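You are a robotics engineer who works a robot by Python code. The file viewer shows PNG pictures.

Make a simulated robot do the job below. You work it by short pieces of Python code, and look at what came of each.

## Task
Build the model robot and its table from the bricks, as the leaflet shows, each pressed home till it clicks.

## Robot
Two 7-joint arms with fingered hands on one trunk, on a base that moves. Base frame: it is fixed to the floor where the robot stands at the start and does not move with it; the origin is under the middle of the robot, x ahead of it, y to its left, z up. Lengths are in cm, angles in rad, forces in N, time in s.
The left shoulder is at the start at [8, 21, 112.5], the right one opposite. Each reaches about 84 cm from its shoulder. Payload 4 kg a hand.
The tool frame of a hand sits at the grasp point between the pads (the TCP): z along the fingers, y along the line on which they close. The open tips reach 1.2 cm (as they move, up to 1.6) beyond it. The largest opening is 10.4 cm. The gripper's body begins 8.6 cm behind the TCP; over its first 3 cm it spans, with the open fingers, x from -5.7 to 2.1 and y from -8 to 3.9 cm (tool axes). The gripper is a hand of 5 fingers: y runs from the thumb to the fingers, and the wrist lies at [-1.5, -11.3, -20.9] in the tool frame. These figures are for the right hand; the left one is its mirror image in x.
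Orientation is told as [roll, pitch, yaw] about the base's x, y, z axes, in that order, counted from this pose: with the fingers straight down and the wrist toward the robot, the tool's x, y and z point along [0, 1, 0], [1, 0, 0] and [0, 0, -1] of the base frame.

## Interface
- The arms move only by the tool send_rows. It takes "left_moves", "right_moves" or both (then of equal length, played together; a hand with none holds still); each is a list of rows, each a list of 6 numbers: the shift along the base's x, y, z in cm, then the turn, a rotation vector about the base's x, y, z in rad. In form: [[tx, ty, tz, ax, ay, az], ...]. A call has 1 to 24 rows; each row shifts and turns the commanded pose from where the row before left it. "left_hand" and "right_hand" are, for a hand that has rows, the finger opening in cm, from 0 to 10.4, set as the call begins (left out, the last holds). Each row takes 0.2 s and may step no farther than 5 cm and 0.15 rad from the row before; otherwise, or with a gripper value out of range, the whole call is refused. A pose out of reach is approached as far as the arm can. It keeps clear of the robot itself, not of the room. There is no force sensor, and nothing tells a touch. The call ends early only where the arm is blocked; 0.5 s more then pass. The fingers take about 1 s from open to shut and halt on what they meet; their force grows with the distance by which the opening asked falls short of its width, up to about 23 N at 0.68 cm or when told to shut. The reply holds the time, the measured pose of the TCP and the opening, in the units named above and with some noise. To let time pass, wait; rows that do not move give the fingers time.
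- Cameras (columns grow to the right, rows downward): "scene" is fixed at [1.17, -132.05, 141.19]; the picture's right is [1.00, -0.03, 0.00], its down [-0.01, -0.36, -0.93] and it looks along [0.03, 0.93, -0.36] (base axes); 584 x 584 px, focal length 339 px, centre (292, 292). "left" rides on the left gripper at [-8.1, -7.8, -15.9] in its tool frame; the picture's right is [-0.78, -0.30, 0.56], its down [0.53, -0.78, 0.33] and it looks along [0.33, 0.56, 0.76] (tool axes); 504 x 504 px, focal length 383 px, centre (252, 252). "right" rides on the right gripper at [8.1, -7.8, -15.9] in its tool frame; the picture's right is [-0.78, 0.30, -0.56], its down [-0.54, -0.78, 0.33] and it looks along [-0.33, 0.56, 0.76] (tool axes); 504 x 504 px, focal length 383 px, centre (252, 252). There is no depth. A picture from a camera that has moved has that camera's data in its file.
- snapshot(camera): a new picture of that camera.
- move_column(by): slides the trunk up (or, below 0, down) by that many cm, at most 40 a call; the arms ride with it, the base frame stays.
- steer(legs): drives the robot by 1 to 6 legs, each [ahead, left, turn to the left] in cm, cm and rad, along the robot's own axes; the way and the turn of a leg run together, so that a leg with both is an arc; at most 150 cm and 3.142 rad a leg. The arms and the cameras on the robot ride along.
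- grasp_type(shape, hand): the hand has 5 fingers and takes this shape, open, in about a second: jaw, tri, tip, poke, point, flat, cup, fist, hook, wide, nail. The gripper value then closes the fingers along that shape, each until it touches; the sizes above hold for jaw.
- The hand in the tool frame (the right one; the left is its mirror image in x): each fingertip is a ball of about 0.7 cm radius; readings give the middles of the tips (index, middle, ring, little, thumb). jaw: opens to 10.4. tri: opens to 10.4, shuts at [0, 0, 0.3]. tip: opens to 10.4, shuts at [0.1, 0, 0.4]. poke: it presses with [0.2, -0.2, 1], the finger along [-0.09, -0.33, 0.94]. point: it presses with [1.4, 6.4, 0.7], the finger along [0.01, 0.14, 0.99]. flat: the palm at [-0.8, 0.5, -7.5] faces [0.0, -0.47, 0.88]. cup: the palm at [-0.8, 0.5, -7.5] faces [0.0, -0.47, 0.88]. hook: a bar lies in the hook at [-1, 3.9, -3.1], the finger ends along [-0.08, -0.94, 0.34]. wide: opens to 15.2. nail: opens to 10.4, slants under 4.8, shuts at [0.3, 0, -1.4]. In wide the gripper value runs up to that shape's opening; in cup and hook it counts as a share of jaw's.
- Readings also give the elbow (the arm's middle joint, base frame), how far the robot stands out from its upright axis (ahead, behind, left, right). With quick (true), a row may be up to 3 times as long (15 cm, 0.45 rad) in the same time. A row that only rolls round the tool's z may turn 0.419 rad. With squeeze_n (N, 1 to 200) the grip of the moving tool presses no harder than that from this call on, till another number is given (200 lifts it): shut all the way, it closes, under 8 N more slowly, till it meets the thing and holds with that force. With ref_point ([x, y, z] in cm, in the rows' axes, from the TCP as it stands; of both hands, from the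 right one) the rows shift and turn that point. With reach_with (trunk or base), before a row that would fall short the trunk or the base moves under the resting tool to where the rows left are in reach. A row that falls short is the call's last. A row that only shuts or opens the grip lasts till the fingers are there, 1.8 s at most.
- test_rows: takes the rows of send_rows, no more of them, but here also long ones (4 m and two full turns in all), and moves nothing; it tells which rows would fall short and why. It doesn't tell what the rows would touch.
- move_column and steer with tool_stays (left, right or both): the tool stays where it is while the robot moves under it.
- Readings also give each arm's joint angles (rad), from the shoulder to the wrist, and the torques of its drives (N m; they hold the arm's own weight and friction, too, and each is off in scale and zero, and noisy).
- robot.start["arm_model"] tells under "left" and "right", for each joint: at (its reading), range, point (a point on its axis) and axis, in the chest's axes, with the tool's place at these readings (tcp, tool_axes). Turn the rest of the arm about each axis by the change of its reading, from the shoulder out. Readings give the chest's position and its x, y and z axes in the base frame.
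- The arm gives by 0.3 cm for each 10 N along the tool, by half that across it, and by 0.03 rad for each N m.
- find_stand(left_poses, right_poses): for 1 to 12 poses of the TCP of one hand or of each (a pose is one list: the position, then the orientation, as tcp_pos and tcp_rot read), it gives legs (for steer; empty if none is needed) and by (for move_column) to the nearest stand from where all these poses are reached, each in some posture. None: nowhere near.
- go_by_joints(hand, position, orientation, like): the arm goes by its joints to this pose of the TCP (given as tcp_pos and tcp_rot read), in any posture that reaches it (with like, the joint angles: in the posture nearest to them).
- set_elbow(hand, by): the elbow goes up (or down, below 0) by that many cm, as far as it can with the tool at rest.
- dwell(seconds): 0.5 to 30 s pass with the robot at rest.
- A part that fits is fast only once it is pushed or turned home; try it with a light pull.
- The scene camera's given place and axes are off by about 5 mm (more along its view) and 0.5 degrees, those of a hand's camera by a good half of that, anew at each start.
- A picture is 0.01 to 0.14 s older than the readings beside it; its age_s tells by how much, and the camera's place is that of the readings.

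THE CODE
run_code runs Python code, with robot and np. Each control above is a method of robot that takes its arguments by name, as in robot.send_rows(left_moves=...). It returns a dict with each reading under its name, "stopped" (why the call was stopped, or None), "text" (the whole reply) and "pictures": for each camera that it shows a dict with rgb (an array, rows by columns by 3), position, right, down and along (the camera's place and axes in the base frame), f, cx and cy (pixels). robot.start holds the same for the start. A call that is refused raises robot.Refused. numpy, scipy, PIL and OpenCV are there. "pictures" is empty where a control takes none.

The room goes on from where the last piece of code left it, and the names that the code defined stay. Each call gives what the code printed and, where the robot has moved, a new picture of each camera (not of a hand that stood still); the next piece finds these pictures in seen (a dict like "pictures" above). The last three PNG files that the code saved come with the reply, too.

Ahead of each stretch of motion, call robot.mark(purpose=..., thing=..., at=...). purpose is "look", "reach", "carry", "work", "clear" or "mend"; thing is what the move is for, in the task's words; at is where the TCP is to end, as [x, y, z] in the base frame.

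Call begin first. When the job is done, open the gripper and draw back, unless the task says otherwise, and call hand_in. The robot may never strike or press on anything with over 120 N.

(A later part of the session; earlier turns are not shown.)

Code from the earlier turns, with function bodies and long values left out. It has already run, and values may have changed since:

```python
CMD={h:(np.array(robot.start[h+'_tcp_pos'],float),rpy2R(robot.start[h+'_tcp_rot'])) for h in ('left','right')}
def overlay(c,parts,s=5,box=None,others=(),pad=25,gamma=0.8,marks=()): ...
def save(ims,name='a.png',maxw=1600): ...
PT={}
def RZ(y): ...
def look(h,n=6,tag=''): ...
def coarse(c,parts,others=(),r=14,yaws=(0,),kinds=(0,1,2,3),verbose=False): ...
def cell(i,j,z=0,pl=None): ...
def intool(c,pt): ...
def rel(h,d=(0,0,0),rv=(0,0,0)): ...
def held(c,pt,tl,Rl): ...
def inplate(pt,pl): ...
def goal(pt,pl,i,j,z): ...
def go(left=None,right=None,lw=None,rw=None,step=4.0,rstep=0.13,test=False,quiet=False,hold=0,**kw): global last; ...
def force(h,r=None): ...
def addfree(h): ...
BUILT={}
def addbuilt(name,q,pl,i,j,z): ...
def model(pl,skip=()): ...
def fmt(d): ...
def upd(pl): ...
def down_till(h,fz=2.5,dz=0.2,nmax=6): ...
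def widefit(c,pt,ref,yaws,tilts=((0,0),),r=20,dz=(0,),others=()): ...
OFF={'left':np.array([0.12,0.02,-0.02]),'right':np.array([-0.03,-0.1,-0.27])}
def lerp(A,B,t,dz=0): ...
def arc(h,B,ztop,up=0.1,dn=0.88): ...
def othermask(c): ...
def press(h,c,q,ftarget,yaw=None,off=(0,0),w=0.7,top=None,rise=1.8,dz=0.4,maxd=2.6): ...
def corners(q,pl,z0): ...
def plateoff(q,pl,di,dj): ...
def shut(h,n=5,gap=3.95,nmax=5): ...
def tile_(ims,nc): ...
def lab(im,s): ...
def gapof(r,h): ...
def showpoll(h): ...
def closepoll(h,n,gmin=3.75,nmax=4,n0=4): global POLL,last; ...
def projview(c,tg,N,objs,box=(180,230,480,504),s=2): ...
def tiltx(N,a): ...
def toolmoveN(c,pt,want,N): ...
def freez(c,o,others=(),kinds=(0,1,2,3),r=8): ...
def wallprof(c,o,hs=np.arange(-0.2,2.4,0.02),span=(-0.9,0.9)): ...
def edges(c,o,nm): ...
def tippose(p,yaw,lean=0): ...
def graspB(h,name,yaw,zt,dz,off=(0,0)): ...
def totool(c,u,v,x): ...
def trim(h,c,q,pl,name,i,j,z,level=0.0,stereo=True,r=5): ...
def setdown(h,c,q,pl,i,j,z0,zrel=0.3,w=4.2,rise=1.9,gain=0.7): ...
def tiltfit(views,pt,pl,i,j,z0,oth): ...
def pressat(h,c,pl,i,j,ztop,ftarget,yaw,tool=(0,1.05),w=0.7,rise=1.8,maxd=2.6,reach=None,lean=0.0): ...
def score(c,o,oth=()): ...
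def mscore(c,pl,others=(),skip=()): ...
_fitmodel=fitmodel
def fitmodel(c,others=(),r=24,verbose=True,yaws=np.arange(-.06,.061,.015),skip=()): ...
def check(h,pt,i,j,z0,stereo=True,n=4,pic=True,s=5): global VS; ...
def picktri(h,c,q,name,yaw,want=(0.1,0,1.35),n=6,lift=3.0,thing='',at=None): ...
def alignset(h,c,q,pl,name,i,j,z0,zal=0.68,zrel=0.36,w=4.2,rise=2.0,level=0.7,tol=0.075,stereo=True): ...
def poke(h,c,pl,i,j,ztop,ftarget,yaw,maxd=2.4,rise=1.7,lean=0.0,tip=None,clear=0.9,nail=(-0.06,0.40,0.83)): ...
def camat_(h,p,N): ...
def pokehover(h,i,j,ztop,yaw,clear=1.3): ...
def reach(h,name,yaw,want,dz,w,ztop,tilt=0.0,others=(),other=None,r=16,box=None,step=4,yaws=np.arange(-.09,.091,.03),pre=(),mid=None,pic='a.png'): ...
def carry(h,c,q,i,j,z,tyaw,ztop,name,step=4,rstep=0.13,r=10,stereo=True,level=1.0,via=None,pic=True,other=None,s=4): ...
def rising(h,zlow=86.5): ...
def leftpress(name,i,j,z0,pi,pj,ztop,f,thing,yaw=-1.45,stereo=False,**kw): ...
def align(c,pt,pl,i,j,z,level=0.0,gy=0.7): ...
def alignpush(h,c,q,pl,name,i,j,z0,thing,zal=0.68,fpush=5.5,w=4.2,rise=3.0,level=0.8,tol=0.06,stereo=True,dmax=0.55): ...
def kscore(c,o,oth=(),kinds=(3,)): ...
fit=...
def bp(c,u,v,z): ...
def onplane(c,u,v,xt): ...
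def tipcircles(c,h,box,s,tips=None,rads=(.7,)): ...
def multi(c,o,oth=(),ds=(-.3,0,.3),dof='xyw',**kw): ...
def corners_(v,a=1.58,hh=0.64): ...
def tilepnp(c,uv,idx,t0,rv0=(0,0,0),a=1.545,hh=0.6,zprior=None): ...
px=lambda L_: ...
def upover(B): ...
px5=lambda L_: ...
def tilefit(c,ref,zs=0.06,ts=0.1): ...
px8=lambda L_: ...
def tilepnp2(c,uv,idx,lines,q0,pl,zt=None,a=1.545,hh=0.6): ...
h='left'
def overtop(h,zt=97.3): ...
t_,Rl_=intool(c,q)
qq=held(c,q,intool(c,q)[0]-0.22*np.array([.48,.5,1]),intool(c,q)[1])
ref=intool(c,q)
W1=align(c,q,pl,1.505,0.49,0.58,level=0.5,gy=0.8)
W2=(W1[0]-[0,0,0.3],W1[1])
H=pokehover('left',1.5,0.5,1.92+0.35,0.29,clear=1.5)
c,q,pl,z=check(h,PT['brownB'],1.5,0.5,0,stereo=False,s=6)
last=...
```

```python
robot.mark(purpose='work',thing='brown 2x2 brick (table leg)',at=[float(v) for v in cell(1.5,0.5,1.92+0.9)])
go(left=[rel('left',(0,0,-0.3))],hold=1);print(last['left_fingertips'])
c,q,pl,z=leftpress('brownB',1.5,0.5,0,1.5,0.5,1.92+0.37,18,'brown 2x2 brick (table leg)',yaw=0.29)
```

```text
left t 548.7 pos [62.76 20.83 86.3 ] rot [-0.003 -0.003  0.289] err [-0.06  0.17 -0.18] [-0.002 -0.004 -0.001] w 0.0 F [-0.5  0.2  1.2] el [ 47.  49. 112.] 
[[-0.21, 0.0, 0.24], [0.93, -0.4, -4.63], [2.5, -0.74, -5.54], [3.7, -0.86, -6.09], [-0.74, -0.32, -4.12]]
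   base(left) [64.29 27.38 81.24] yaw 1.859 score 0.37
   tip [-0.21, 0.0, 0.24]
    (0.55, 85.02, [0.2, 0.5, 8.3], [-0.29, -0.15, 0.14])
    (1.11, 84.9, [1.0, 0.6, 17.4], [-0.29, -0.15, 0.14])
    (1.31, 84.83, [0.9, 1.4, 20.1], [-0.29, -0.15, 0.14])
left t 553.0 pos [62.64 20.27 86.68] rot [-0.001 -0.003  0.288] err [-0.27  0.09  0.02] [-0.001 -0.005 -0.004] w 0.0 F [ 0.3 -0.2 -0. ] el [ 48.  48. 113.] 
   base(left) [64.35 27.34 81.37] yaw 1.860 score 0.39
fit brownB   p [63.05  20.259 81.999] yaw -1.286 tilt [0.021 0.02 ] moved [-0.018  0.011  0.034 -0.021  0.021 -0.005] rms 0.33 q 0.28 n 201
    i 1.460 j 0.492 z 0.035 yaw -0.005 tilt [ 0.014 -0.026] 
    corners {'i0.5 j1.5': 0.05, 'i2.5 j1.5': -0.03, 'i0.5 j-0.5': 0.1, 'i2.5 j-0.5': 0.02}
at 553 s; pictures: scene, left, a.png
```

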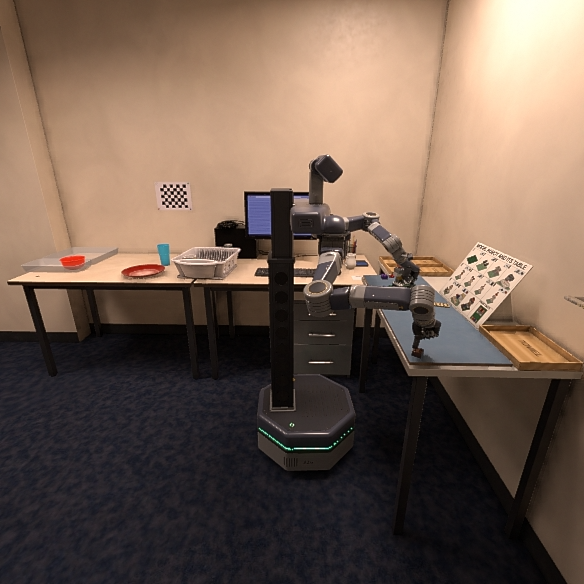

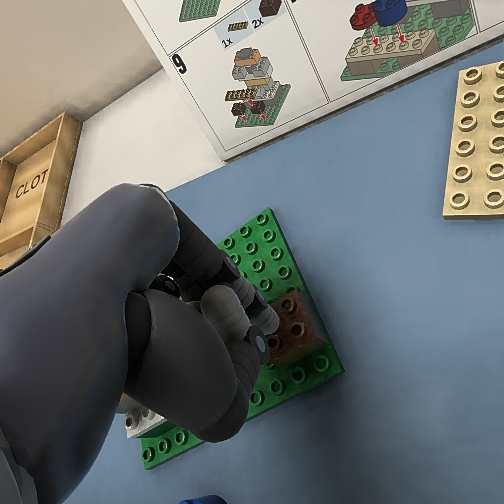

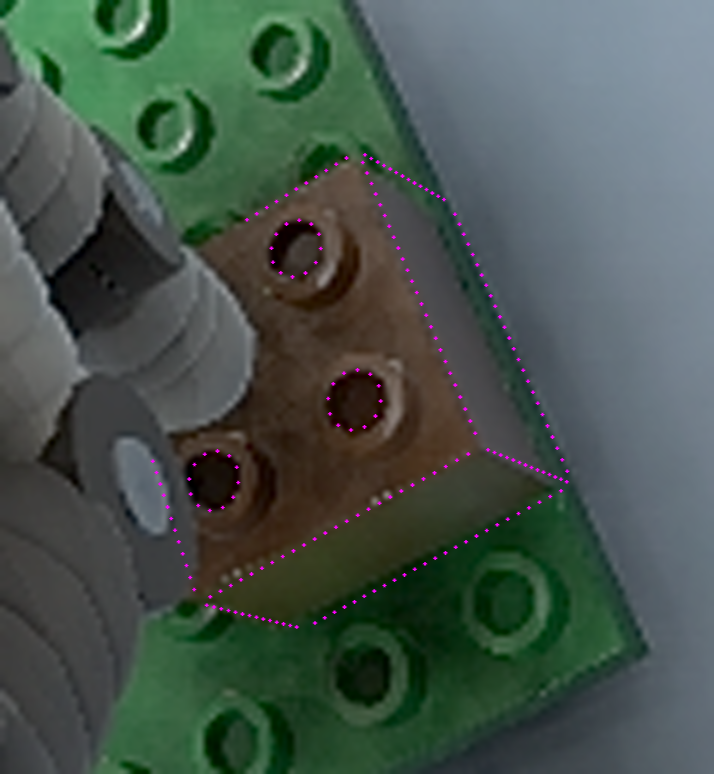

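```python
addbuilt('brownB',q,pl,1.5,0.5,0);h='right'
cr=look('right',5);qr=PT['brownA'].copy();coarse(cr,qr,(),8,np.arange(-.03,.031,.03));fit(cr,qr,(),dof='xyw',rngs=(3,2,1.5,1.2,1.2));PT['brownA']=qr.copy()
robot.mark(purpose='reach',thing='brown 2x2 brick (table leg)',at=[float(v) for v in qr.p+[0,0,0.05]])
addfree(h);want=(0.45,-0.12,0.05);N=tiltx(RZ(qr.yaw),-0.05);W=toolmoveN(cr,qr,want,N)
go(right=[(W[0]+[0,0,2.0],W[1]),W],step=0.8,hold=1);print(np.array(last['right_fingertips'])[[0,1,4]].tolist())
cr=look('right',4);q1=qr.copy();coarse(cr,q1,(),8,(-.03,0,.03));fit(cr,q1,(),dof='xyw',rngs=(3,2,1.5,1.2,1.2));print(intool(cr,q1)[0])
if abs(force(h)[2])<2.5:
    closepoll(h,4,gmin=3.9,nmax=3,n0=4);showpoll(h);print(last['right_grip_width'])
    robot.mark(purpose='carry',thing='brown 2x2 brick (table leg)',at=[float(v) for v in cell(5.5,0.5,0.2)])
    go(right=[rel(h,(0,0,1.0)),rel(h,(1.0,1.5,1.9))],step=0.7,hold=1);print(np.array(last['right_fingertips'])[[0,1,4]].tolist())
    c=look(h,4);q=widefit(c,q1,intool(cr,q1),yaws=(-0.08,0,0.08),dz=(0,0.5,1.6),r=10)
    save([overlay(cr,[q1],5,(170,240,330,440),gamma=.7),overlay(c,[q],5,(170,240,330,440),gamma=.7)],'a.png',2000)
```

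```text
fit brownA   p [ 45.976 -34.705  81.301] yaw 0.913 tilt [0. 0.] moved [ 0.035 -0.013  0.   ] rms 0.29 q 0.40 n 197
right t 554.6 pos [ 46.45 -34.97  81.04] rot [-0.001 -0.047  0.915] err [ 0.01  0.36 -0.01] [-0.001  0.002 -0.001] w 4.07 F [-0.1  0.2  0.1] el [ 12. -33. 100.] 
[[0.17, 2.71, -1.36], [-0.91, -0.38, -4.73], [0.06, -2.79, -1.49]]
fit brownA   p [ 45.936 -34.762  81.301] yaw 0.913 tilt [0. 0.] moved [0.045 0.023 0.   ] rms 0.33 q 0.32 n 150
[ 0.579 -0.129 -0.208]
  t 556.2 gap 4.18 z 81.07 F [-0.1  0.   0.5] [[0.25, 2.0, -1.46], [0.19, -2.18, -1.53]]
  t 556.5 gap 4.18 z 81.07 F [ 0.  -0.1  0.4] [[0.25, 2.0, -1.46], [0.19, -2.18, -1.53]]
2.76
right t 558.1 pos [ 47.29 -33.29  83.29] rot [-0.001 -0.048  0.913] err [-0.15  0.54  0.34] [-0.     0.001 -0.003] w 2.76 F [ 0.  -0.4  1.4] el [ 13. -33. 101.] 
[[0.25, 2.0, -1.46], [-0.86, -0.33, -5.5], [0.19, -2.18, -1.53]]
  score 0.49 in tool [ 0.422 -0.087  0.187] yaw 0.920 tilt [-0.023  0.001] z 83.24
  score 0.49 in tool [ 0.472 -0.162  0.041] yaw 0.916 tilt [-0.024  0.006] z 83.38
  score 0.20 in tool [ 0.428 -0.695  1.355] yaw 0.881 tilt [-0.033  0.141] z 82.05
at 558 s; pictures: scene, right, a.png
```

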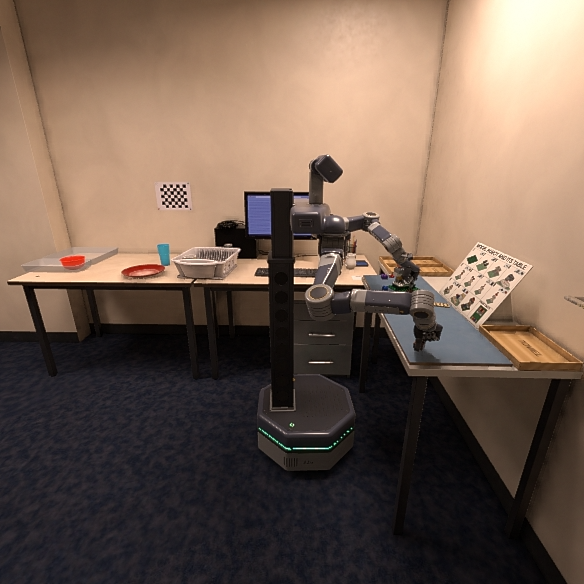

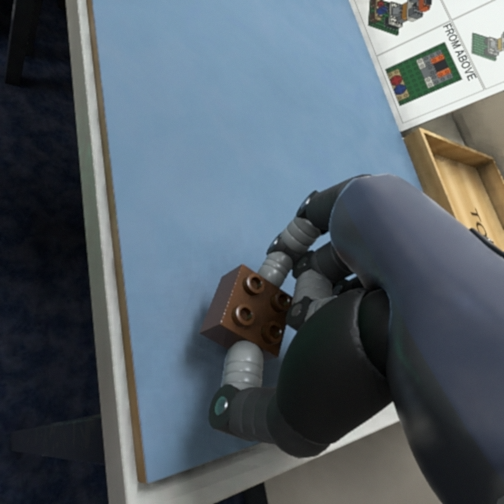

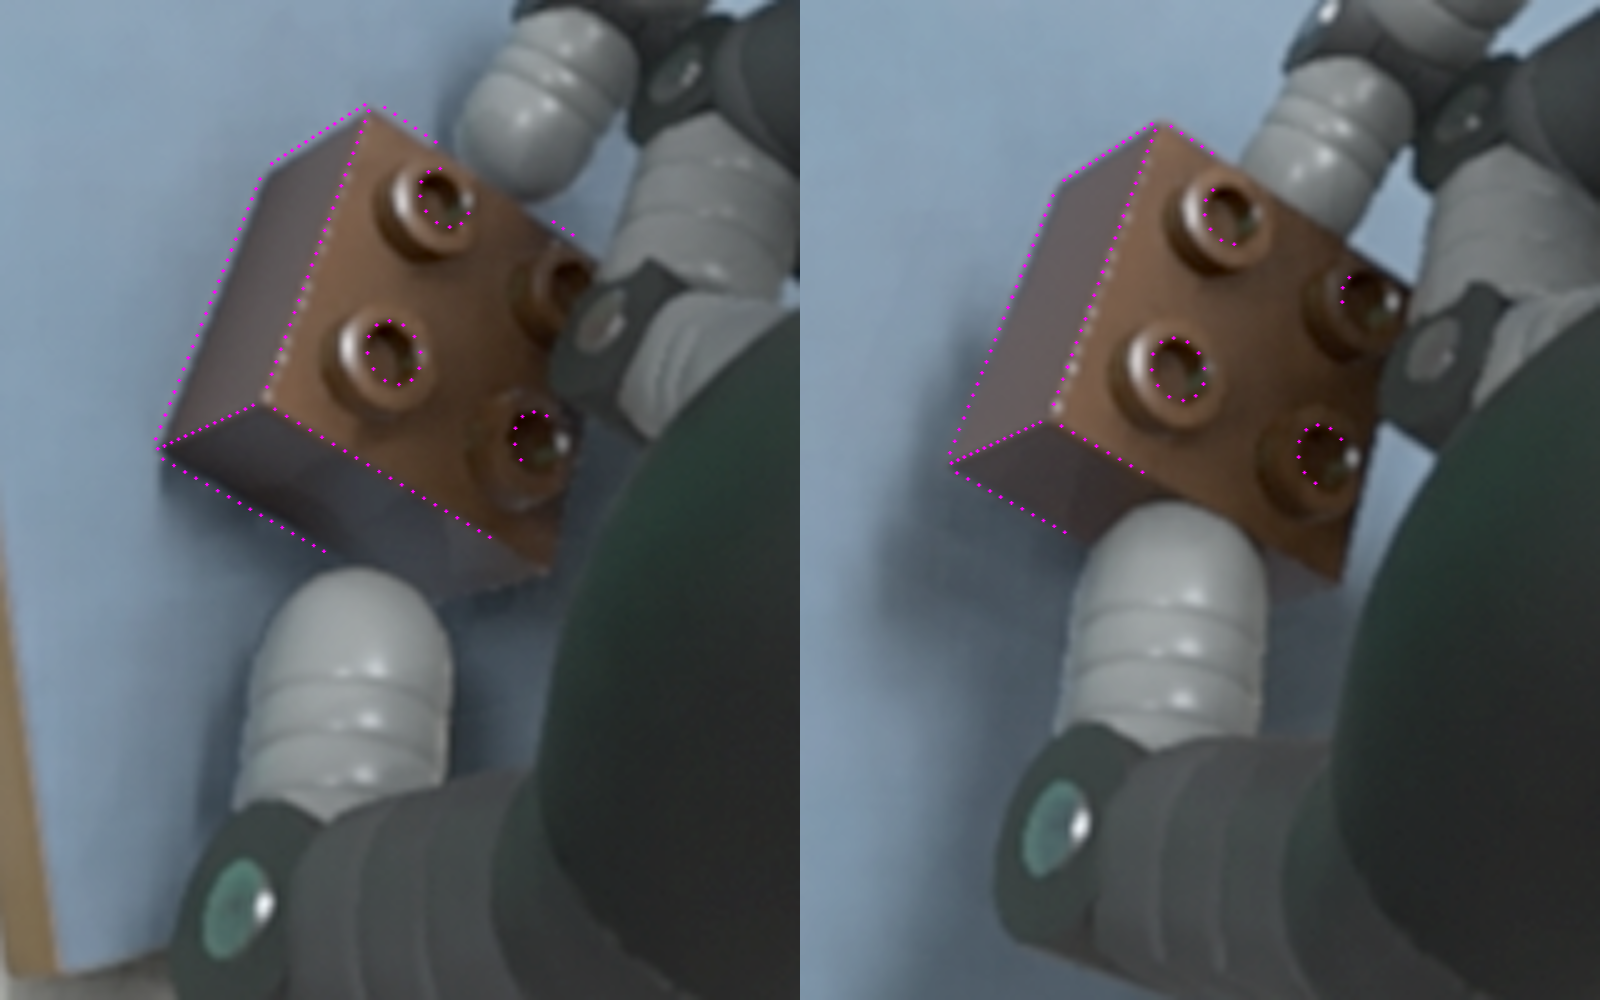

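```python
PARK2=(np.array([52.5,23.0,89.5]),RZ(0.29))
q=held(c,q1,np.array([0.5,-0.19,-0.02]),intool(c,q)[1]);fit(c,q,(),dof='xyzuvw',prior={'z':.03,'u':.05,'v':.05},rngs=(2,1.5,1.2,1.2));print(intool(c,q)[0])
def lowpath(h,zm):
    def f(B):
        A=CMD[h];out=[]
        for t,z in ((0.05,0.5*(A[0][2]+zm)),(0.3,zm),(0.85,zm),(0.97,0.5*(zm+B[0][2]))):
            w=lerp(A,B,t);w[0][2]=z;out.append(w)
        return out+[B]
    return f
Lc=CMD['left']
c,q,pl,k=carry('right',c,q,5.5,0.5,1.7,1.86,86,'brownA',via=lowpath('right',84.7),level=0.6,step=3.0,other=[(Lc[0]+[-1.5,0,1.5],Lc[1]),lerp(Lc,PARK2,0.7,1.0)]+[PARK2]*3,s=5)
```

```text
fit brownA   p [ 46.839 -33.336  83.442] yaw 0.913 tilt [-0.022  0.008] moved [-0.003  0.003 -0.001 -0.007  0.001 -0.007] rms 0.19 q 0.46 n 127
[ 0.497 -0.202 -0.019]
left t 564.7 pos [52.41 23.2  89.52] rot [-0.003 -0.003  0.288] err [-0.09  0.2   0.02] [-0.002 -0.004 -0.002] w 0.0 F [-0.8  0.3  2. ] el [ 46.  51. 114.] 
right t 564.7 pos [69.64 22.42 83.75] rot [ 0.007 -0.023  1.856] err [-0.15  0.27  0.51] [-0.    -0.005 -0.004] w 2.77 F [-0.1 -0.6  0.7] el [ 49.  -5. 105.] 
   tips [[0.25, 2.0, -1.46], [-0.86, -0.33, -5.5], [0.19, -2.18, -1.53]]
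fit brownA   p [69.424 21.96  83.874] yaw 1.857 tilt [-0.01   0.014] moved [ 0.014  0.053 -0.02   0.001  0.007  0.001] rms 0.20 q 0.43 n 126
   mono   i 5.515 j 0.368 z 1.939 yaw -0.005 tilt [0.016 0.006] in tool [ 0.465 -0.194  0.001]
fit brownA   p [69.437 21.998 83.817] yaw 1.858 tilt [-0.01   0.012] moved [ 0.014  0.034 -0.057  0.002  0.     0.001] rms 0.21 q 0.44 n 293
   stereo i 5.530 j 0.388 z 1.882 yaw -0.004 tilt [0.014 0.007] in tool [ 0.441 -0.163  0.059]
at 565 s; pictures: scene, right, left, a.png
```

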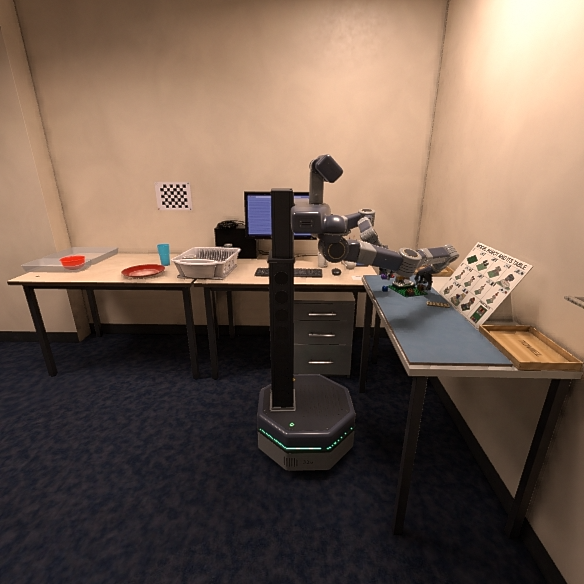

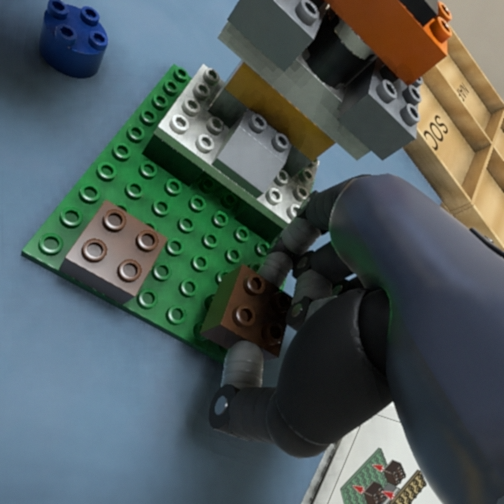

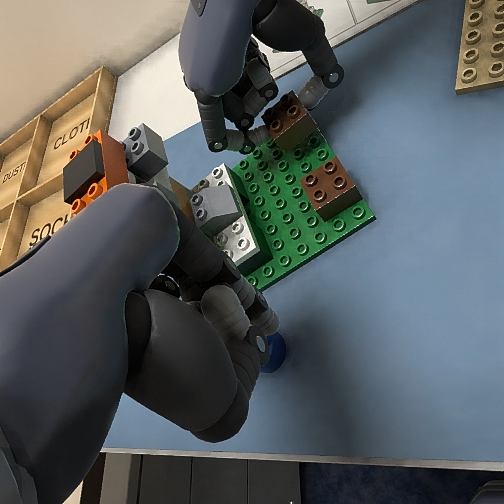

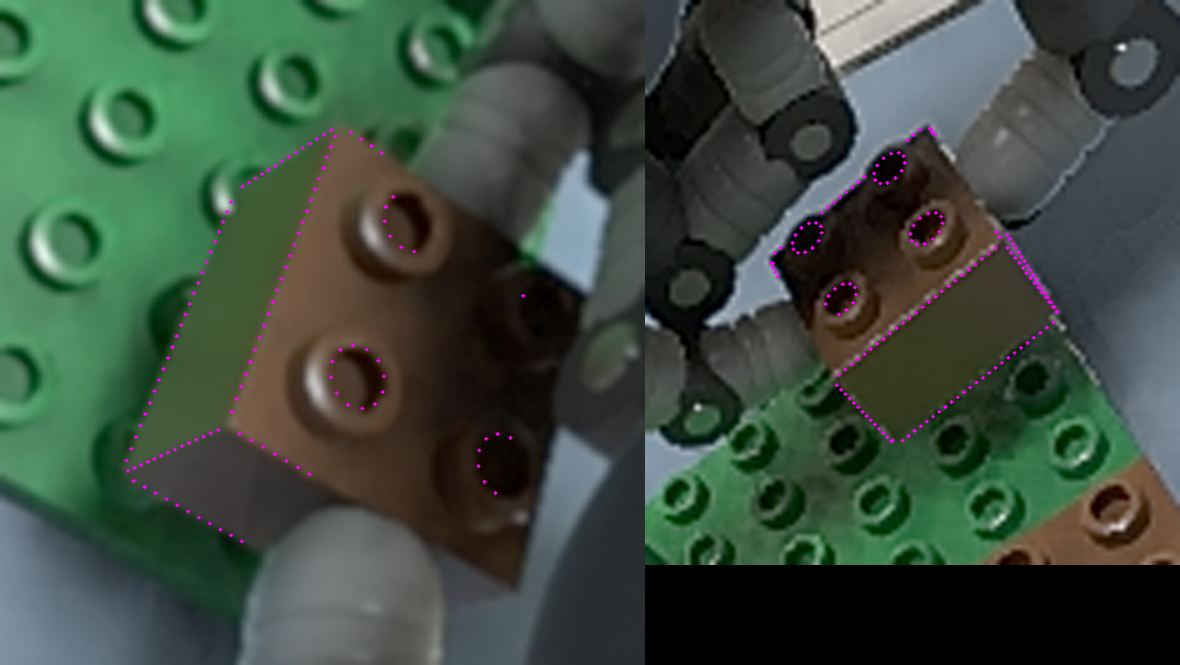

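```python
def verify(name,views,pl):
    i,j,z0,_=BUILT[name];oth=model(pl,(name,));g=[o for o in model(pl) if o.name==name][0];print(name);return tiltfit(views,g,pl,i,j,z0,oth)
verify('brownB',[c,k],pl)
c,q,pl,z=alignset('right',c,q,pl,'brownA',5.5,0.5,0,zal=0.68,zrel=0.25,w=3.8,rise=2.4,level=0.7,tol=0.07)
```

```text
brownB
fit brownB   p [63.222 20.318 82.023] yaw -1.282 tilt [ 0.016 -0.056] moved [ 0.011  0.003 -0.035 -0.001 -0.001 -0.002] rms 0.26 q 0.48 n 422
    i 1.508 j 0.498 z 0.085 yaw -0.002 tilt [-0.059  0.001] 
    corners {'i0.5 j1.5': 0.18, 'i2.5 j1.5': 0.18, 'i0.5 j-0.5': -0.01, 'i2.5 j-0.5': -0.01}
right t 565.6 pos [69.53 22.47 82.38] rot [ 0.016 -0.034  1.863] err [-0.16  0.16  0.34] [-0.001 -0.001  0.   ] w 2.77 F [-0.2  0.1 -0.4] el [ 49.  -4. 105.] 
fit brownA   p [69.379 22.211 82.4  ] yaw 1.866 tilt [0.001 0.004] moved [ 0.001  0.005 -0.005  0.001  0.003 -0.   ] rms 0.19 q 0.43 n 126
   mono   i 5.496 j 0.499 z 0.601 yaw 0.006 tilt [ 0.001 -0.003] in tool [ 0.442 -0.155  0.064]
fit brownA   p [69.383 22.209 82.381] yaw 1.865 tilt [0.001 0.005] moved [ 0.004  0.001 -0.019 -0.002  0.    -0.001] rms 0.25 q 0.40 n 296
   stereo i 5.498 j 0.497 z 0.582 yaw 0.005 tilt [ 0.003 -0.004] in tool [ 0.439 -0.159  0.083]
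right t 566.1 pos [69.59 22.42 82.1 ] rot [ 0.014 -0.034  1.861] err [-0.11  0.11  0.39] [-0.    -0.003 -0.002] w 2.78 F [ 0.3 -1.2  2.9] el [ 49.  -4. 105.] 
right t 567.4 pos [69.78 22.64 82.07] rot [ 0.016 -0.034  1.863] err [0.08 0.33 0.36] [-0.001 -0.001  0.   ] w 3.77 F [ 0.5 -0.1  0.5] el [ 49.  -4. 105.] 
right t 568.4 pos [69.61 22.72 84.32] rot [ 0.014 -0.034  1.863] err [-0.09  0.41  0.21] [-0.    -0.003  0.   ] w 3.77 F [ 0.2 -0.1 -0.4] el [ 50.  -5. 106.] 
   base(left) [64.34 27.48 81.23] yaw 1.860 score 0.40
   base(right) [64.22 27.43 81.32] yaw 1.861 score 0.40
fit brownA   p [69.131 22.19  82.244] yaw 1.860 tilt [0.004 0.033] moved [ 0.022  0.047 -0.032 -0.033  0.003 -0.001] rms 0.26 q 0.42 n 424
    i 5.507 j 0.487 z 0.329 yaw -0.001 tilt [ 0.031 -0.012] 
    corners {'i6.5 j-0.5': 0.36, 'i4.5 j-0.5': 0.4, 'i6.5 j1.5': 0.26, 'i4.5 j1.5': 0.3}
at 568 s; pictures: scene, right, a.png
```

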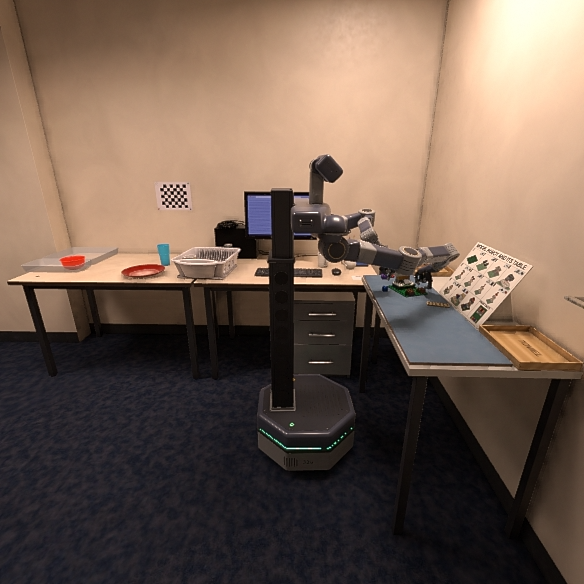

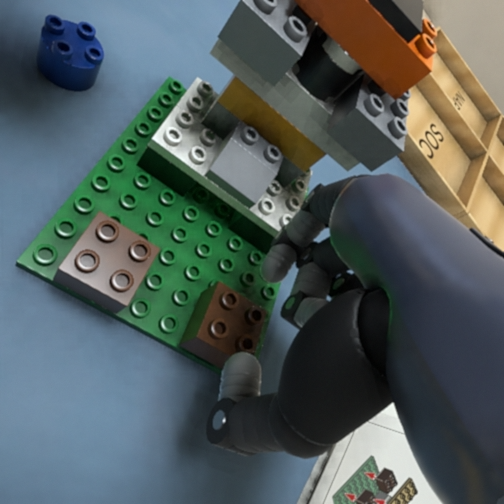

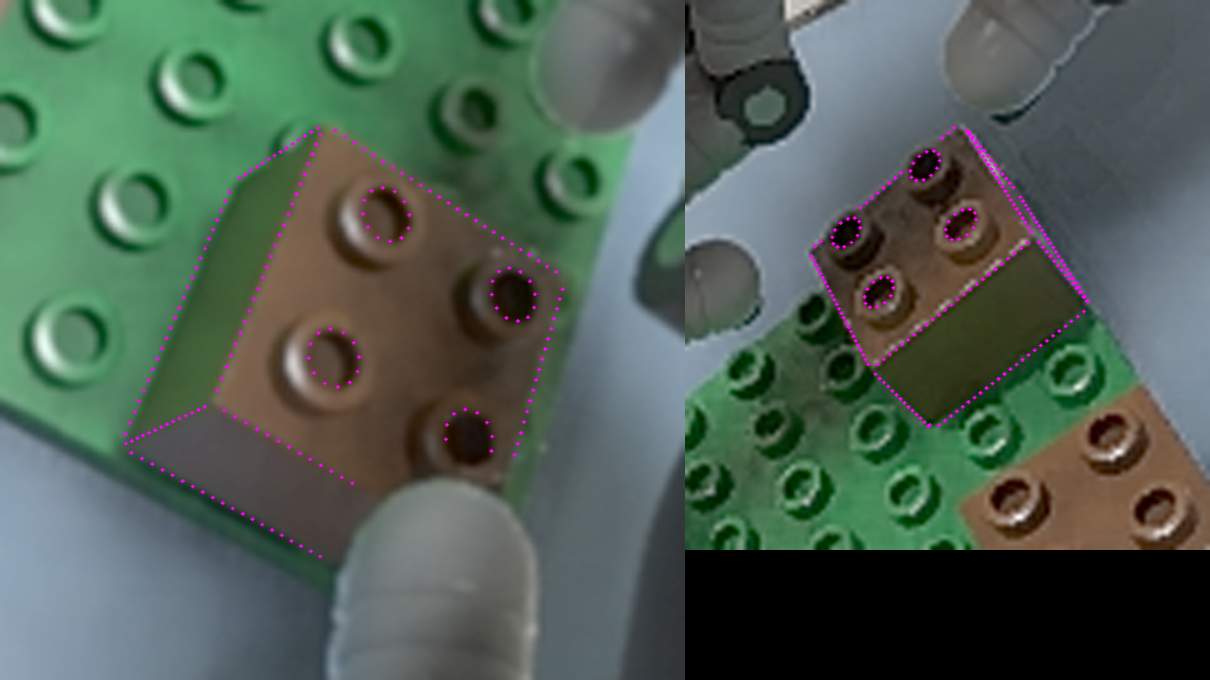

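```python
qa=q.copy();o=verify('brownB',VS,pl)
g=[x for x in model(pl) if x.name=='brownB'][0]
save([overlay(v,[o],7,others=model(pl,('brownB',)),gamma=.65) for v in VS],'a.png',2000)
save([overlay(v,[g],7,others=model(pl,('brownB',)),gamma=.65) for v in VS],'b.png',2000)
```

```text
brownB
fit brownB   p [62.993 20.382 81.998] yaw -1.282 tilt [ 0.019 -0.057] moved [ 0.013  0.005 -0.043 -0.     0.001 -0.001] rms 0.25 q 0.49 n 420
    i 1.508 j 0.500 z 0.077 yaw -0.001 tilt [-0.06  -0.001] 
    corners {'i0.5 j1.5': 0.17, 'i2.5 j1.5': 0.17, 'i0.5 j-0.5': -0.02, 'i2.5 j-0.5': -0.02}
at 568 s; pictures: a.png, b.png
```

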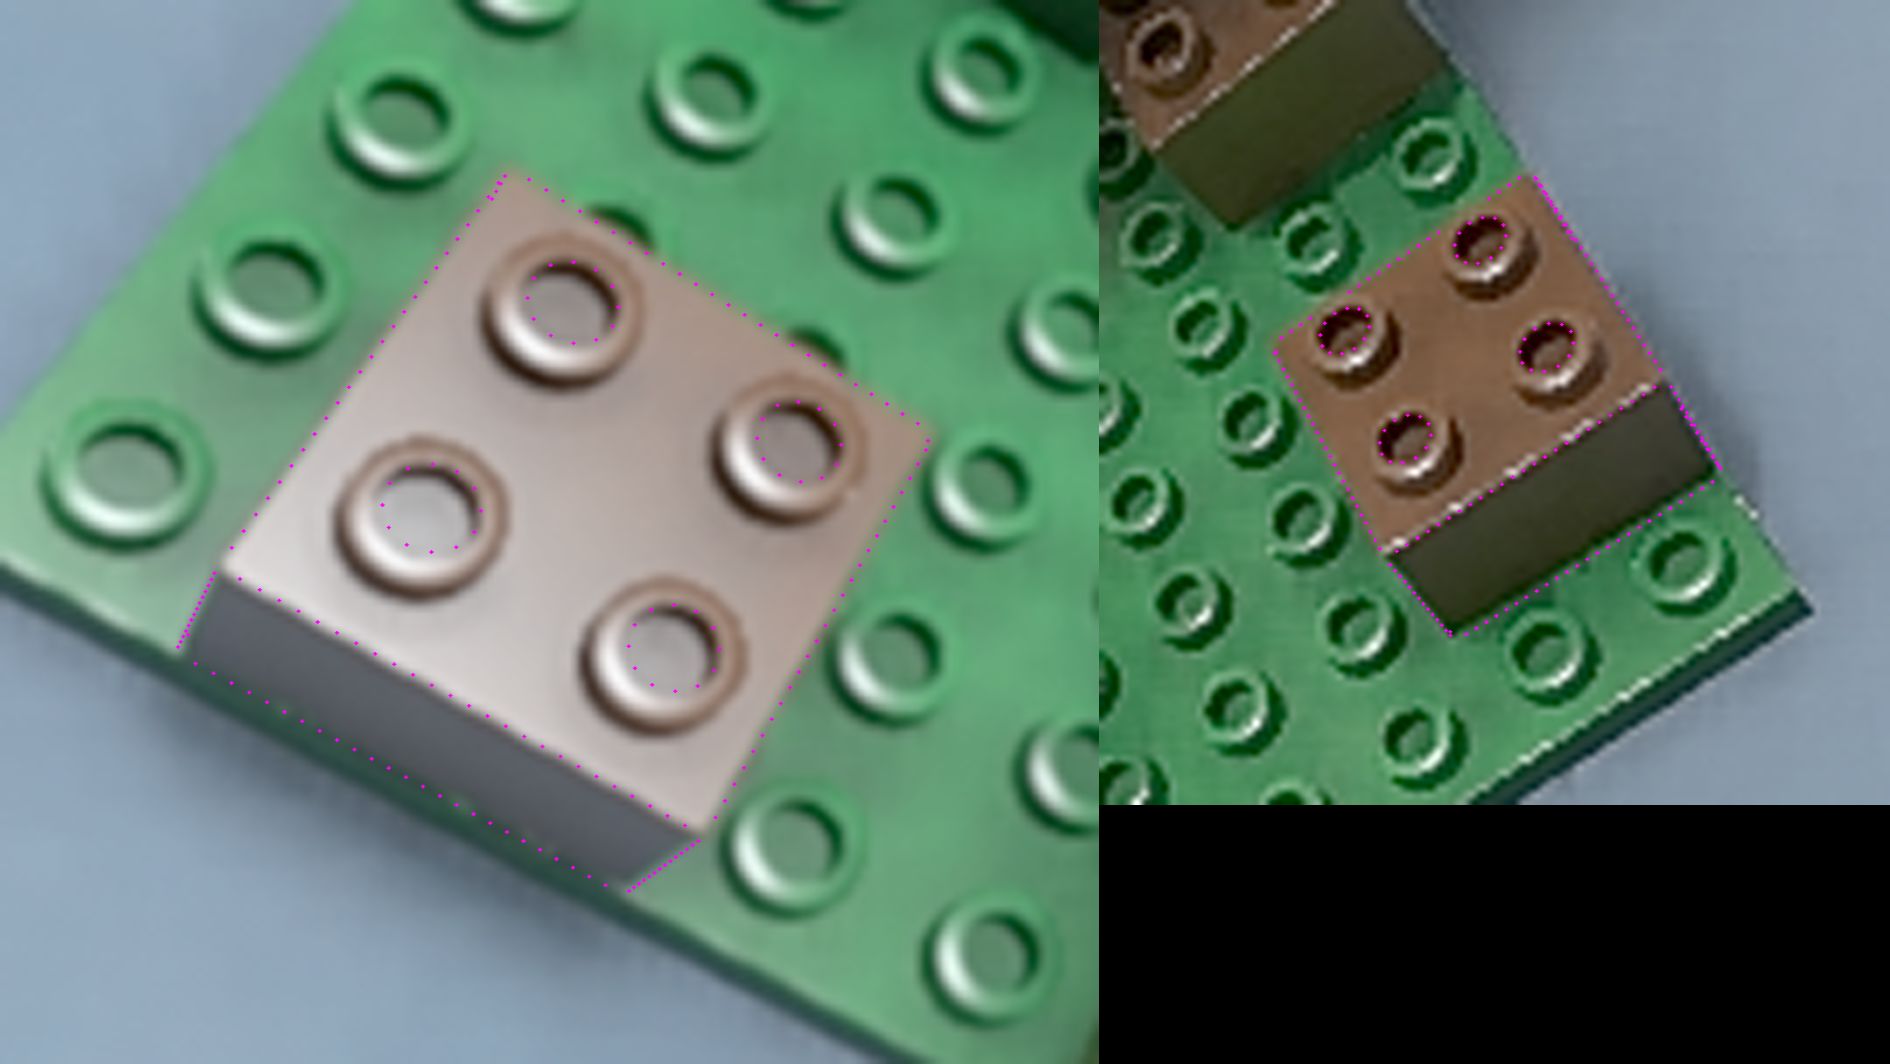

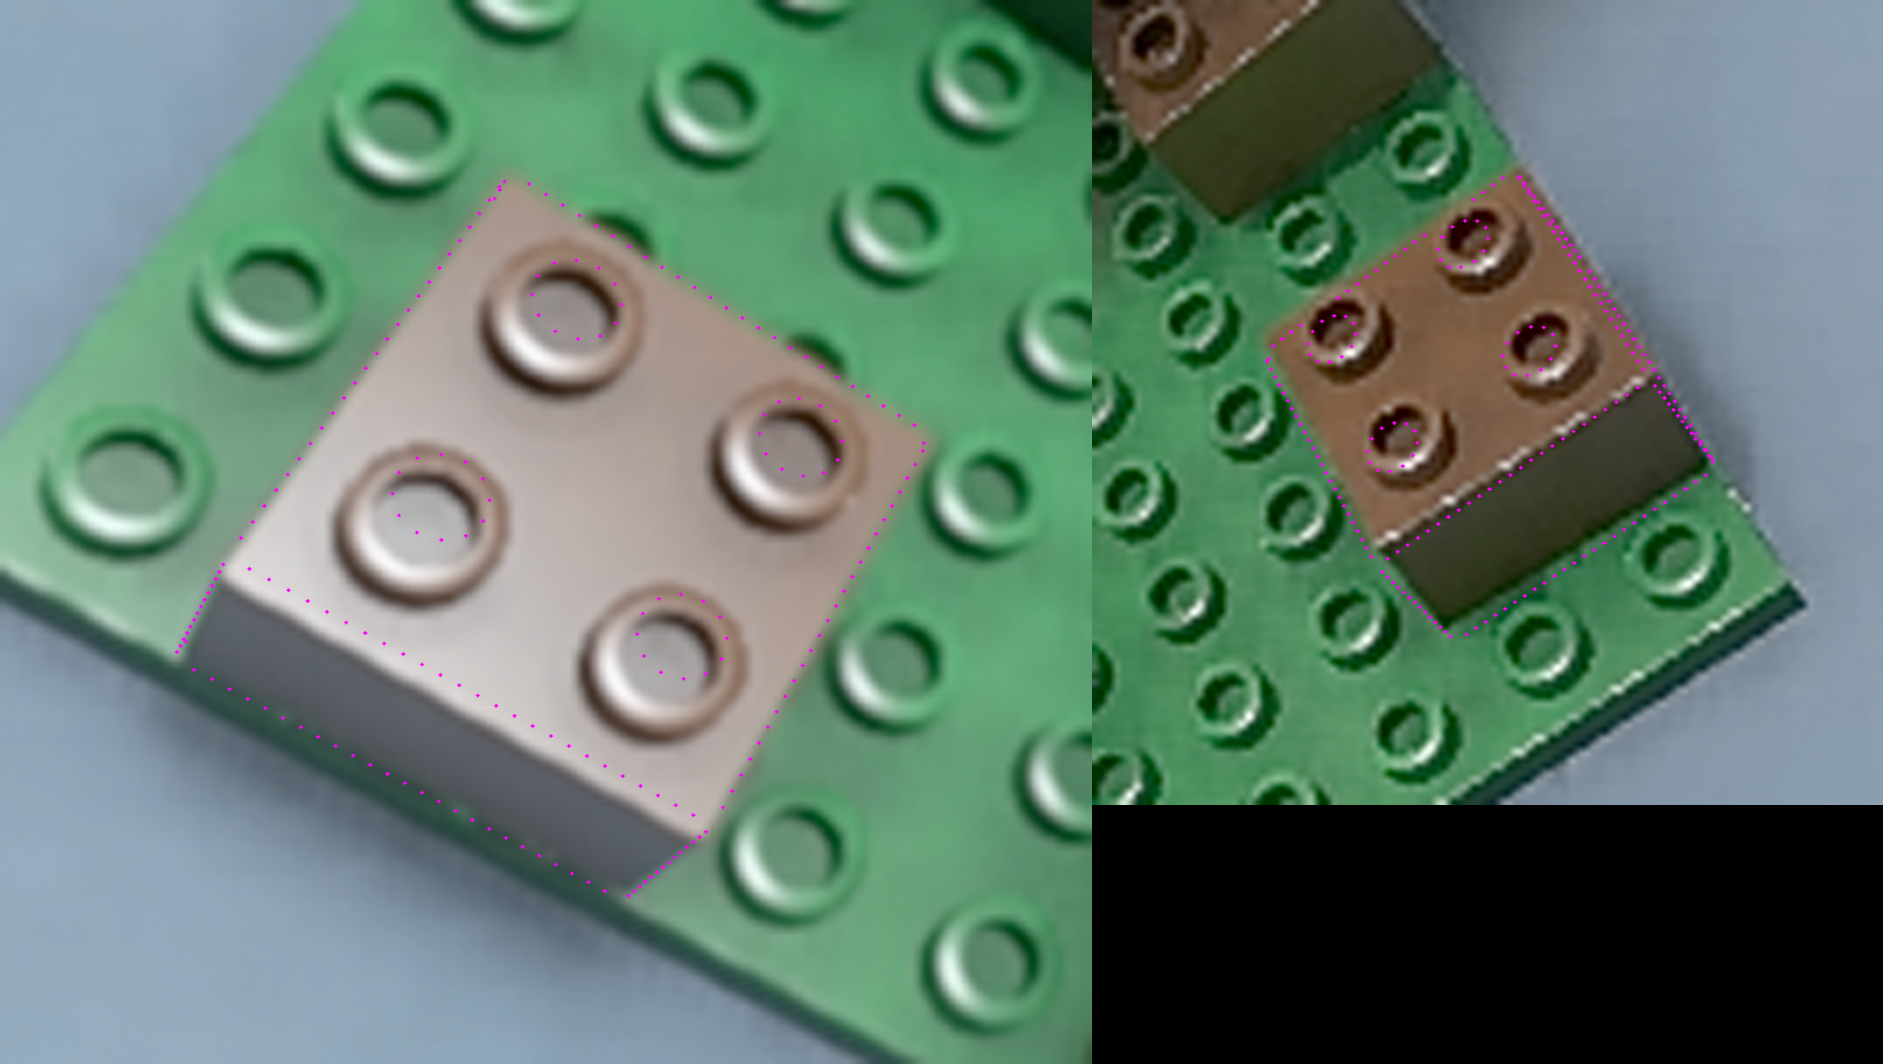

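```python
PT['brownA'].R=qa.R.copy()
STAND=(np.array([73.0,4.5,87.5])+OFF['right'],tiltx(RZ(1.4),-0.04));Lc=CMD['left']
H=pokehover('left',1.56,0.97,1.92+0.38,0.29)
robot.mark(purpose='reach',thing='tan 2x6 plate (table top)',at=[71.8,7.9,81.4])
go(right=[rel('right',(0.4,-1.0,1.8)),lerp(CMD['right'],STAND,0.6,2.0),STAND,STAND],left=[Lc,Lc,(H[0]+[-2.5,0.3,1.5],H[1]),H],step=2.6)
cl=look('left',3);ga=goal(PT['brownA'],PT['plate'],5.5,0.5,.33);pll=fitmodel(cl,[ga]);upd(pll)
robot.mark(purpose='work',thing='brown 2x2 brick (table leg)',at=[float(v) for v in cell(1.5,1.0,1.92+1.2)])
poke('left',cl,pll,1.56,0.97,1.92+0.36,16,0.29,clear=0.8)
c,q,pl,z=check('left',PT['brownB'],1.5,0.5,0,stereo=True,s=6)
```

```text
left t 571.2 pos [62.39 21.38 86.48] rot [0.003 0.001 0.289] err [-0.13  0.21 -0.13] [ 0.003  0.002 -0.001] w 0.0 F [ 0.2 -0.1  0.1] el [ 47.  49. 113.] 
right t 571.2 pos [73.07  4.38 87.58] rot [ 0.002 -0.041  1.399] err [-0.06  0.18  0.35] [ 0.001  0.002 -0.001] w 3.77 F [-0.1  0.3 -1. ] el [ 45. -21. 105.] 
   base(left) [64.41 27.28 81.38] yaw 1.858 score 0.34
   tip [-0.22, 0.03, 0.28]
    (0.55, 85.04, [-0.1, 0.8, 8.9], [-0.33, -0.09, 0.26])
    (0.98, 84.9, [1.3, 1.1, 9.3], [-0.32, -0.24, 0.17])
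    (1.39, 84.77, [1.4, 2.8, 18.0], [-0.32, -0.24, 0.17])
left t 575.8 pos [62.6  21.07 86.65] rot [ 0.001 -0.001  0.289] err [-0.18  0.06 -0.13] [ 0.     0.001 -0.004] w 0.0 F [ 1.2 -0.2 -1.4] el [ 47.  49. 113.] 
   base(right) [64.2  27.39 81.27] yaw 1.859 score 0.41
   base(left) [64.5  27.33 81.41] yaw 1.857 score 0.34
fit brownB   p [63.23  20.305 82.025] yaw -1.285 tilt [ 0.007 -0.015] moved [ 0.007 -0.007  0.017  0.014  0.007  0.   ] rms 0.33 q 0.27 n 437
    i 1.500 j 0.513 z 0.017 yaw 0.000 tilt [-0.016 -0.002] 
    corners {'i0.5 j1.5': 0.05, 'i2.5 j1.5': 0.04, 'i0.5 j-0.5': -0.0, 'i2.5 j-0.5': -0.01}
at 576 s; pictures: scene, right, left, a.png
```

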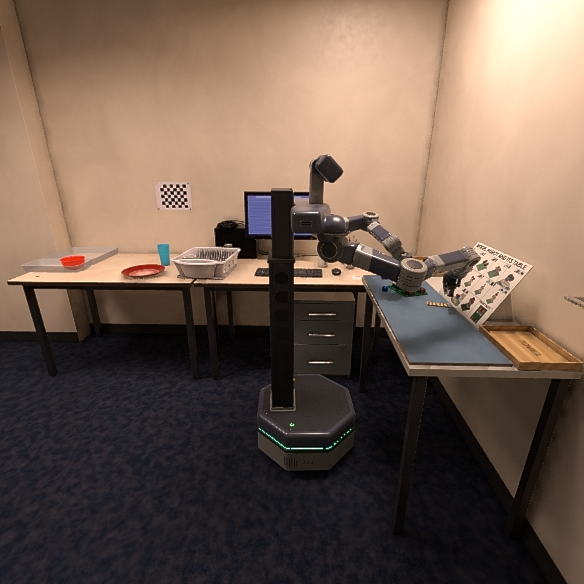

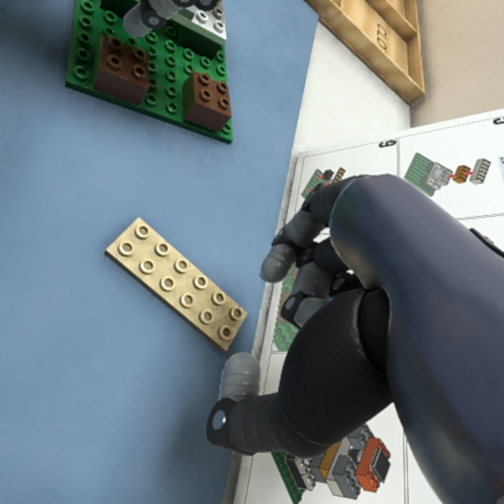

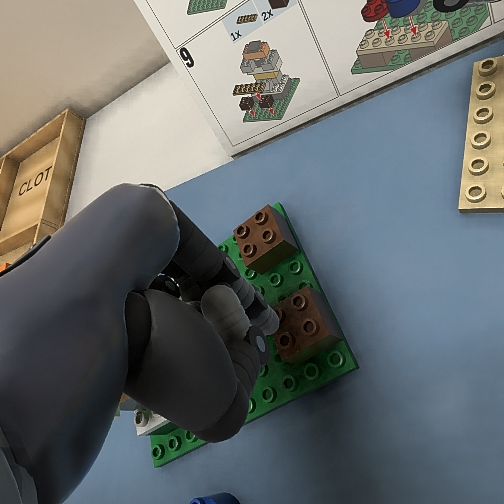

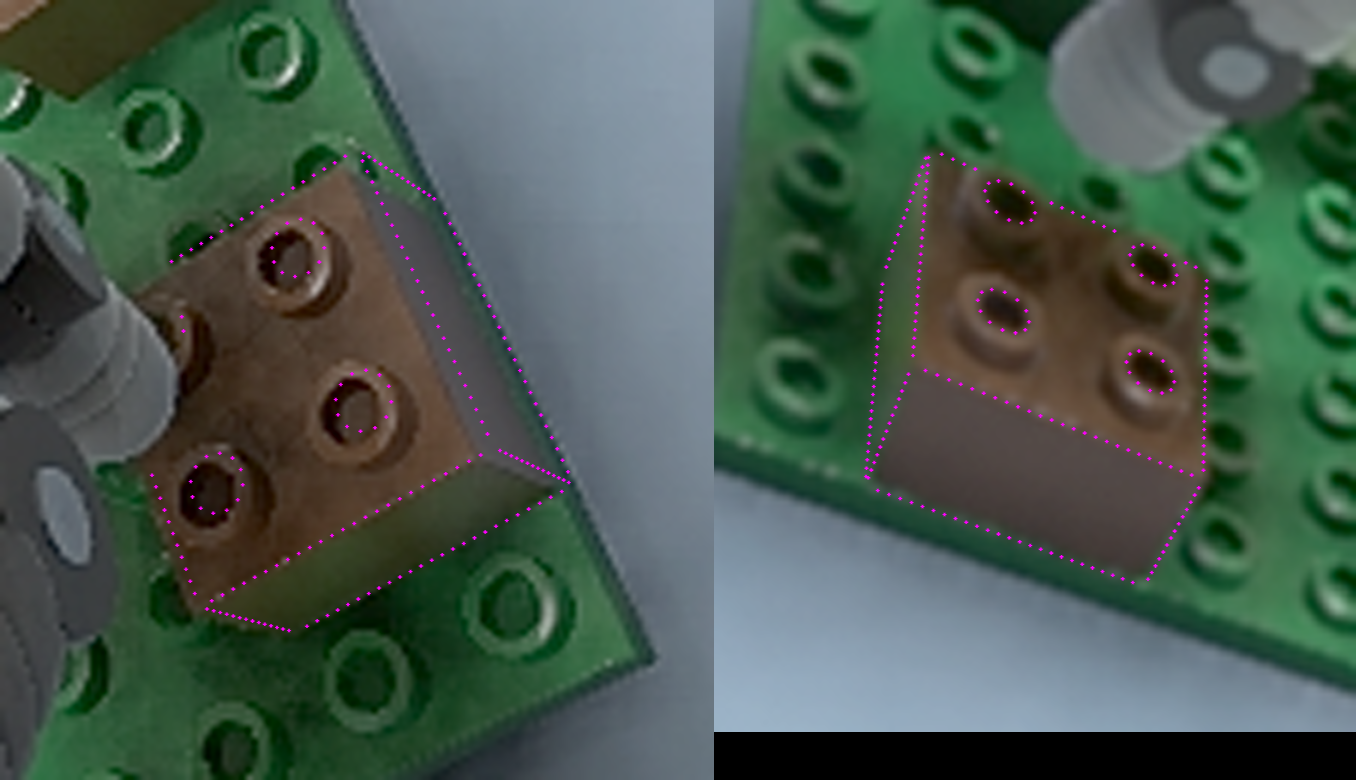

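```python
cl=look('left',8);ga=goal(PT['brownA'],PT['plate'],5.5,0.5,.33);pll=fitmodel(cl,[ga])
save([overlay(cl,[pll]+model(pll),4,(130,180,380,490),others=[ga],gamma=.6)],'a.png',2000)
```

```text
   base(left) [64.49 27.56 81.22] yaw 1.856 score 0.40
at 576 s; pictures: a.png
```

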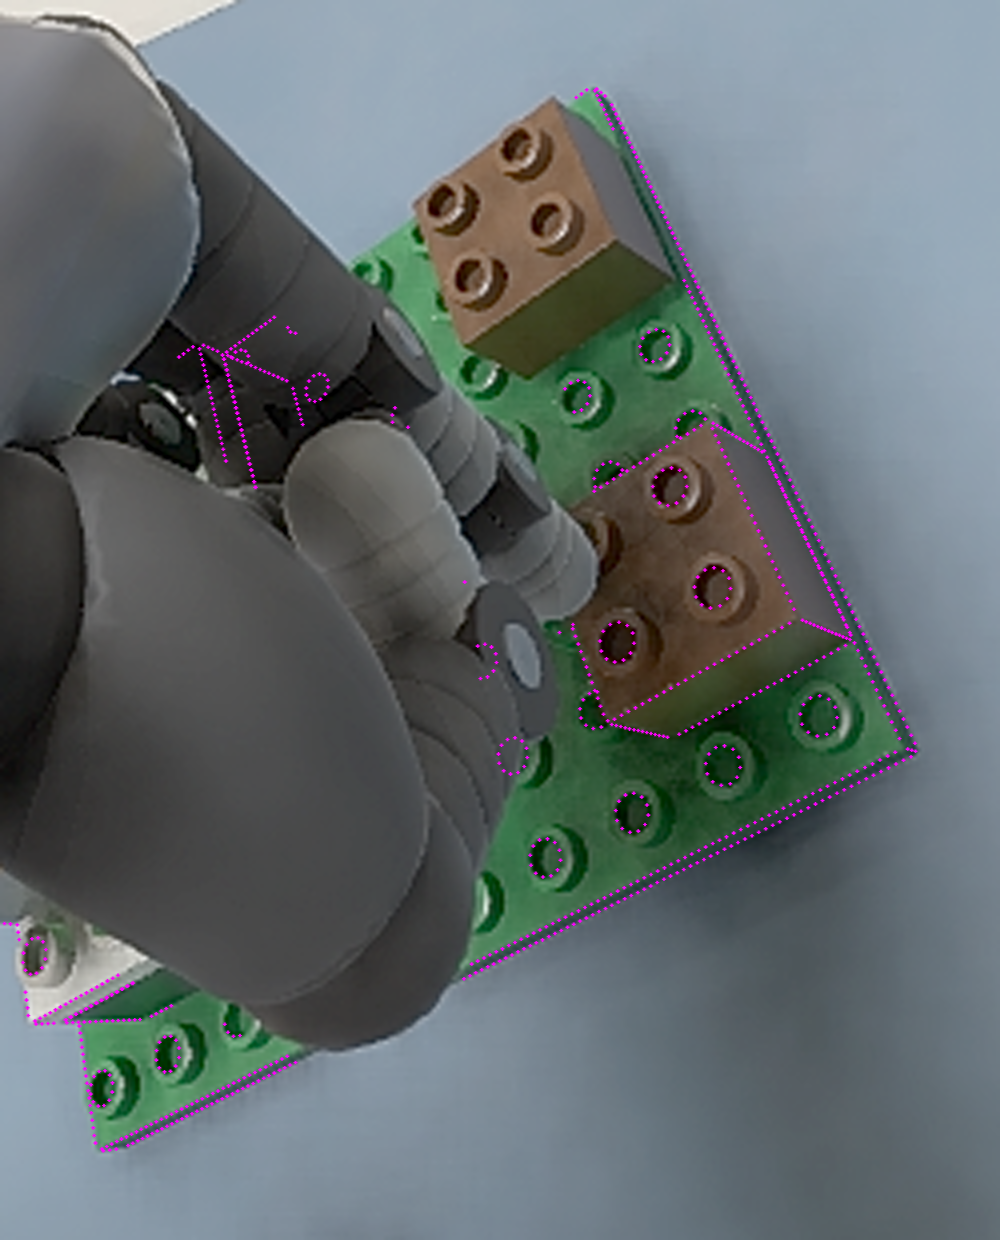

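```python
_fitmodel1=fitmodel
def fitmodel(c,others=(),r=24,verbose=True,yaws=np.arange(-.06,.061,.015),skip=()):
    P=PT['plate'];p0=P.p.copy();res=[]
    for dz in (0,-0.12,0.1):
        P.p[2]=p0[2]+dz;pl=_fitmodel(c,others,8,False,(-.015,0,.015),skip);res.append((mscore(c,pl,others,skip),pl))
    P.p[:]=p0;s,pl=max(res,key=lambda x:x[0])
    if s<0.27: return _fitmodel1(c,others,r,verbose,yaws,skip)
    if verbose: print('   base(%s)'%c['h'],pl.p.round(2),'yaw %.3f score'%pl.yaw,[round(x[0],2) for x in res])
    return pl
upd(pll);H=pokehover('left',5.58,0.5,1.92+0.33,0.29,clear=1.4)
robot.mark(purpose='work',thing='brown 2x2 brick (table leg)',at=[float(v) for v in cell(5.5,0.5,1.92+0.9)])
go(left=[lerp(CMD['left'],H,0.5,0.4),H],step=2.0,hold=1)
addbuilt('brownA',qa,pll,5.5,0.5,0.33)
cl=look('left',6);pll=fitmodel(cl);upd(pll);del BUILT['brownA']
save([overlay(cl,[pll,goal(qa,pll,5.5,.5,.33)]+model(pll),4,(200,220,400,490),gamma=.6)],'b.png',2000)
poke('left',cl,pll,5.58,0.5,1.92+0.33,18,0.29,clear=0.8)
c,q,pl,z=check('left',PT['brownA'],5.5,0.5,0,stereo=True,s=6)
```

```text
left t 577.2 pos [68.97 22.48 86.53] rot [-0.001  0.001  0.289] err [-0.18  0.09 -0.13] [-0.001  0.001 -0.001] w 0.0 F [-0.3 -0.2  0.6] el [ 47.  48. 113.] 
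   base(left) [64.4  27.59 81.24] yaw 1.860 score [np.float64(0.35), np.float64(0.35), np.float64(0.35)]
   tip [-0.19, 0.12, 0.3]
    (0.55, 84.85, [0.0, 0.8, 9.7], [-0.31, -0.23, 0.18])
    (1.04, 84.75, [1.0, 0.7, 14.8], [-0.31, -0.23, 0.18])
    (1.27, 84.74, [-1.7, 3.0, 17.8], [-0.31, -0.23, 0.18])
    (1.47, 84.66, [-0.9, 3.6, 21.6], [-0.31, -0.23, 0.18])
left t 582.4 pos [69.   22.38 86.55] rot [ 0.    -0.003  0.285] err [-0.07  0.03 -0.06] [ 0.002 -0.001 -0.005] w 0.0 F [ 0.5 -0.2  0.2] el [ 47.  49. 113.] 
   base(right) [64.28 27.36 81.27] yaw 1.865 score [np.float64(0.37), np.float64(0.36), np.float64(0.37)]
   base(left) [64.48 27.61 81.33] yaw 1.864 score [np.float64(0.37), np.float64(0.37), np.float64(0.37)]
fit brownA   p [69.407 22.437 81.944] yaw 1.867 tilt [-0.006 -0.021] moved [-0.002 -0.006  0.021  0.021 -0.008  0.003] rms 0.26 q 0.33 n 427
    i 5.514 j 0.518 z 0.022 yaw 0.003 tilt [-0.018  0.013] 
    corners {'i6.5 j-0.5': 0.01, 'i4.5 j-0.5': -0.03, 'i6.5 j1.5': 0.07, 'i4.5 j1.5': 0.03}
at 582 s; pictures: scene, left, b.png, a.png
```

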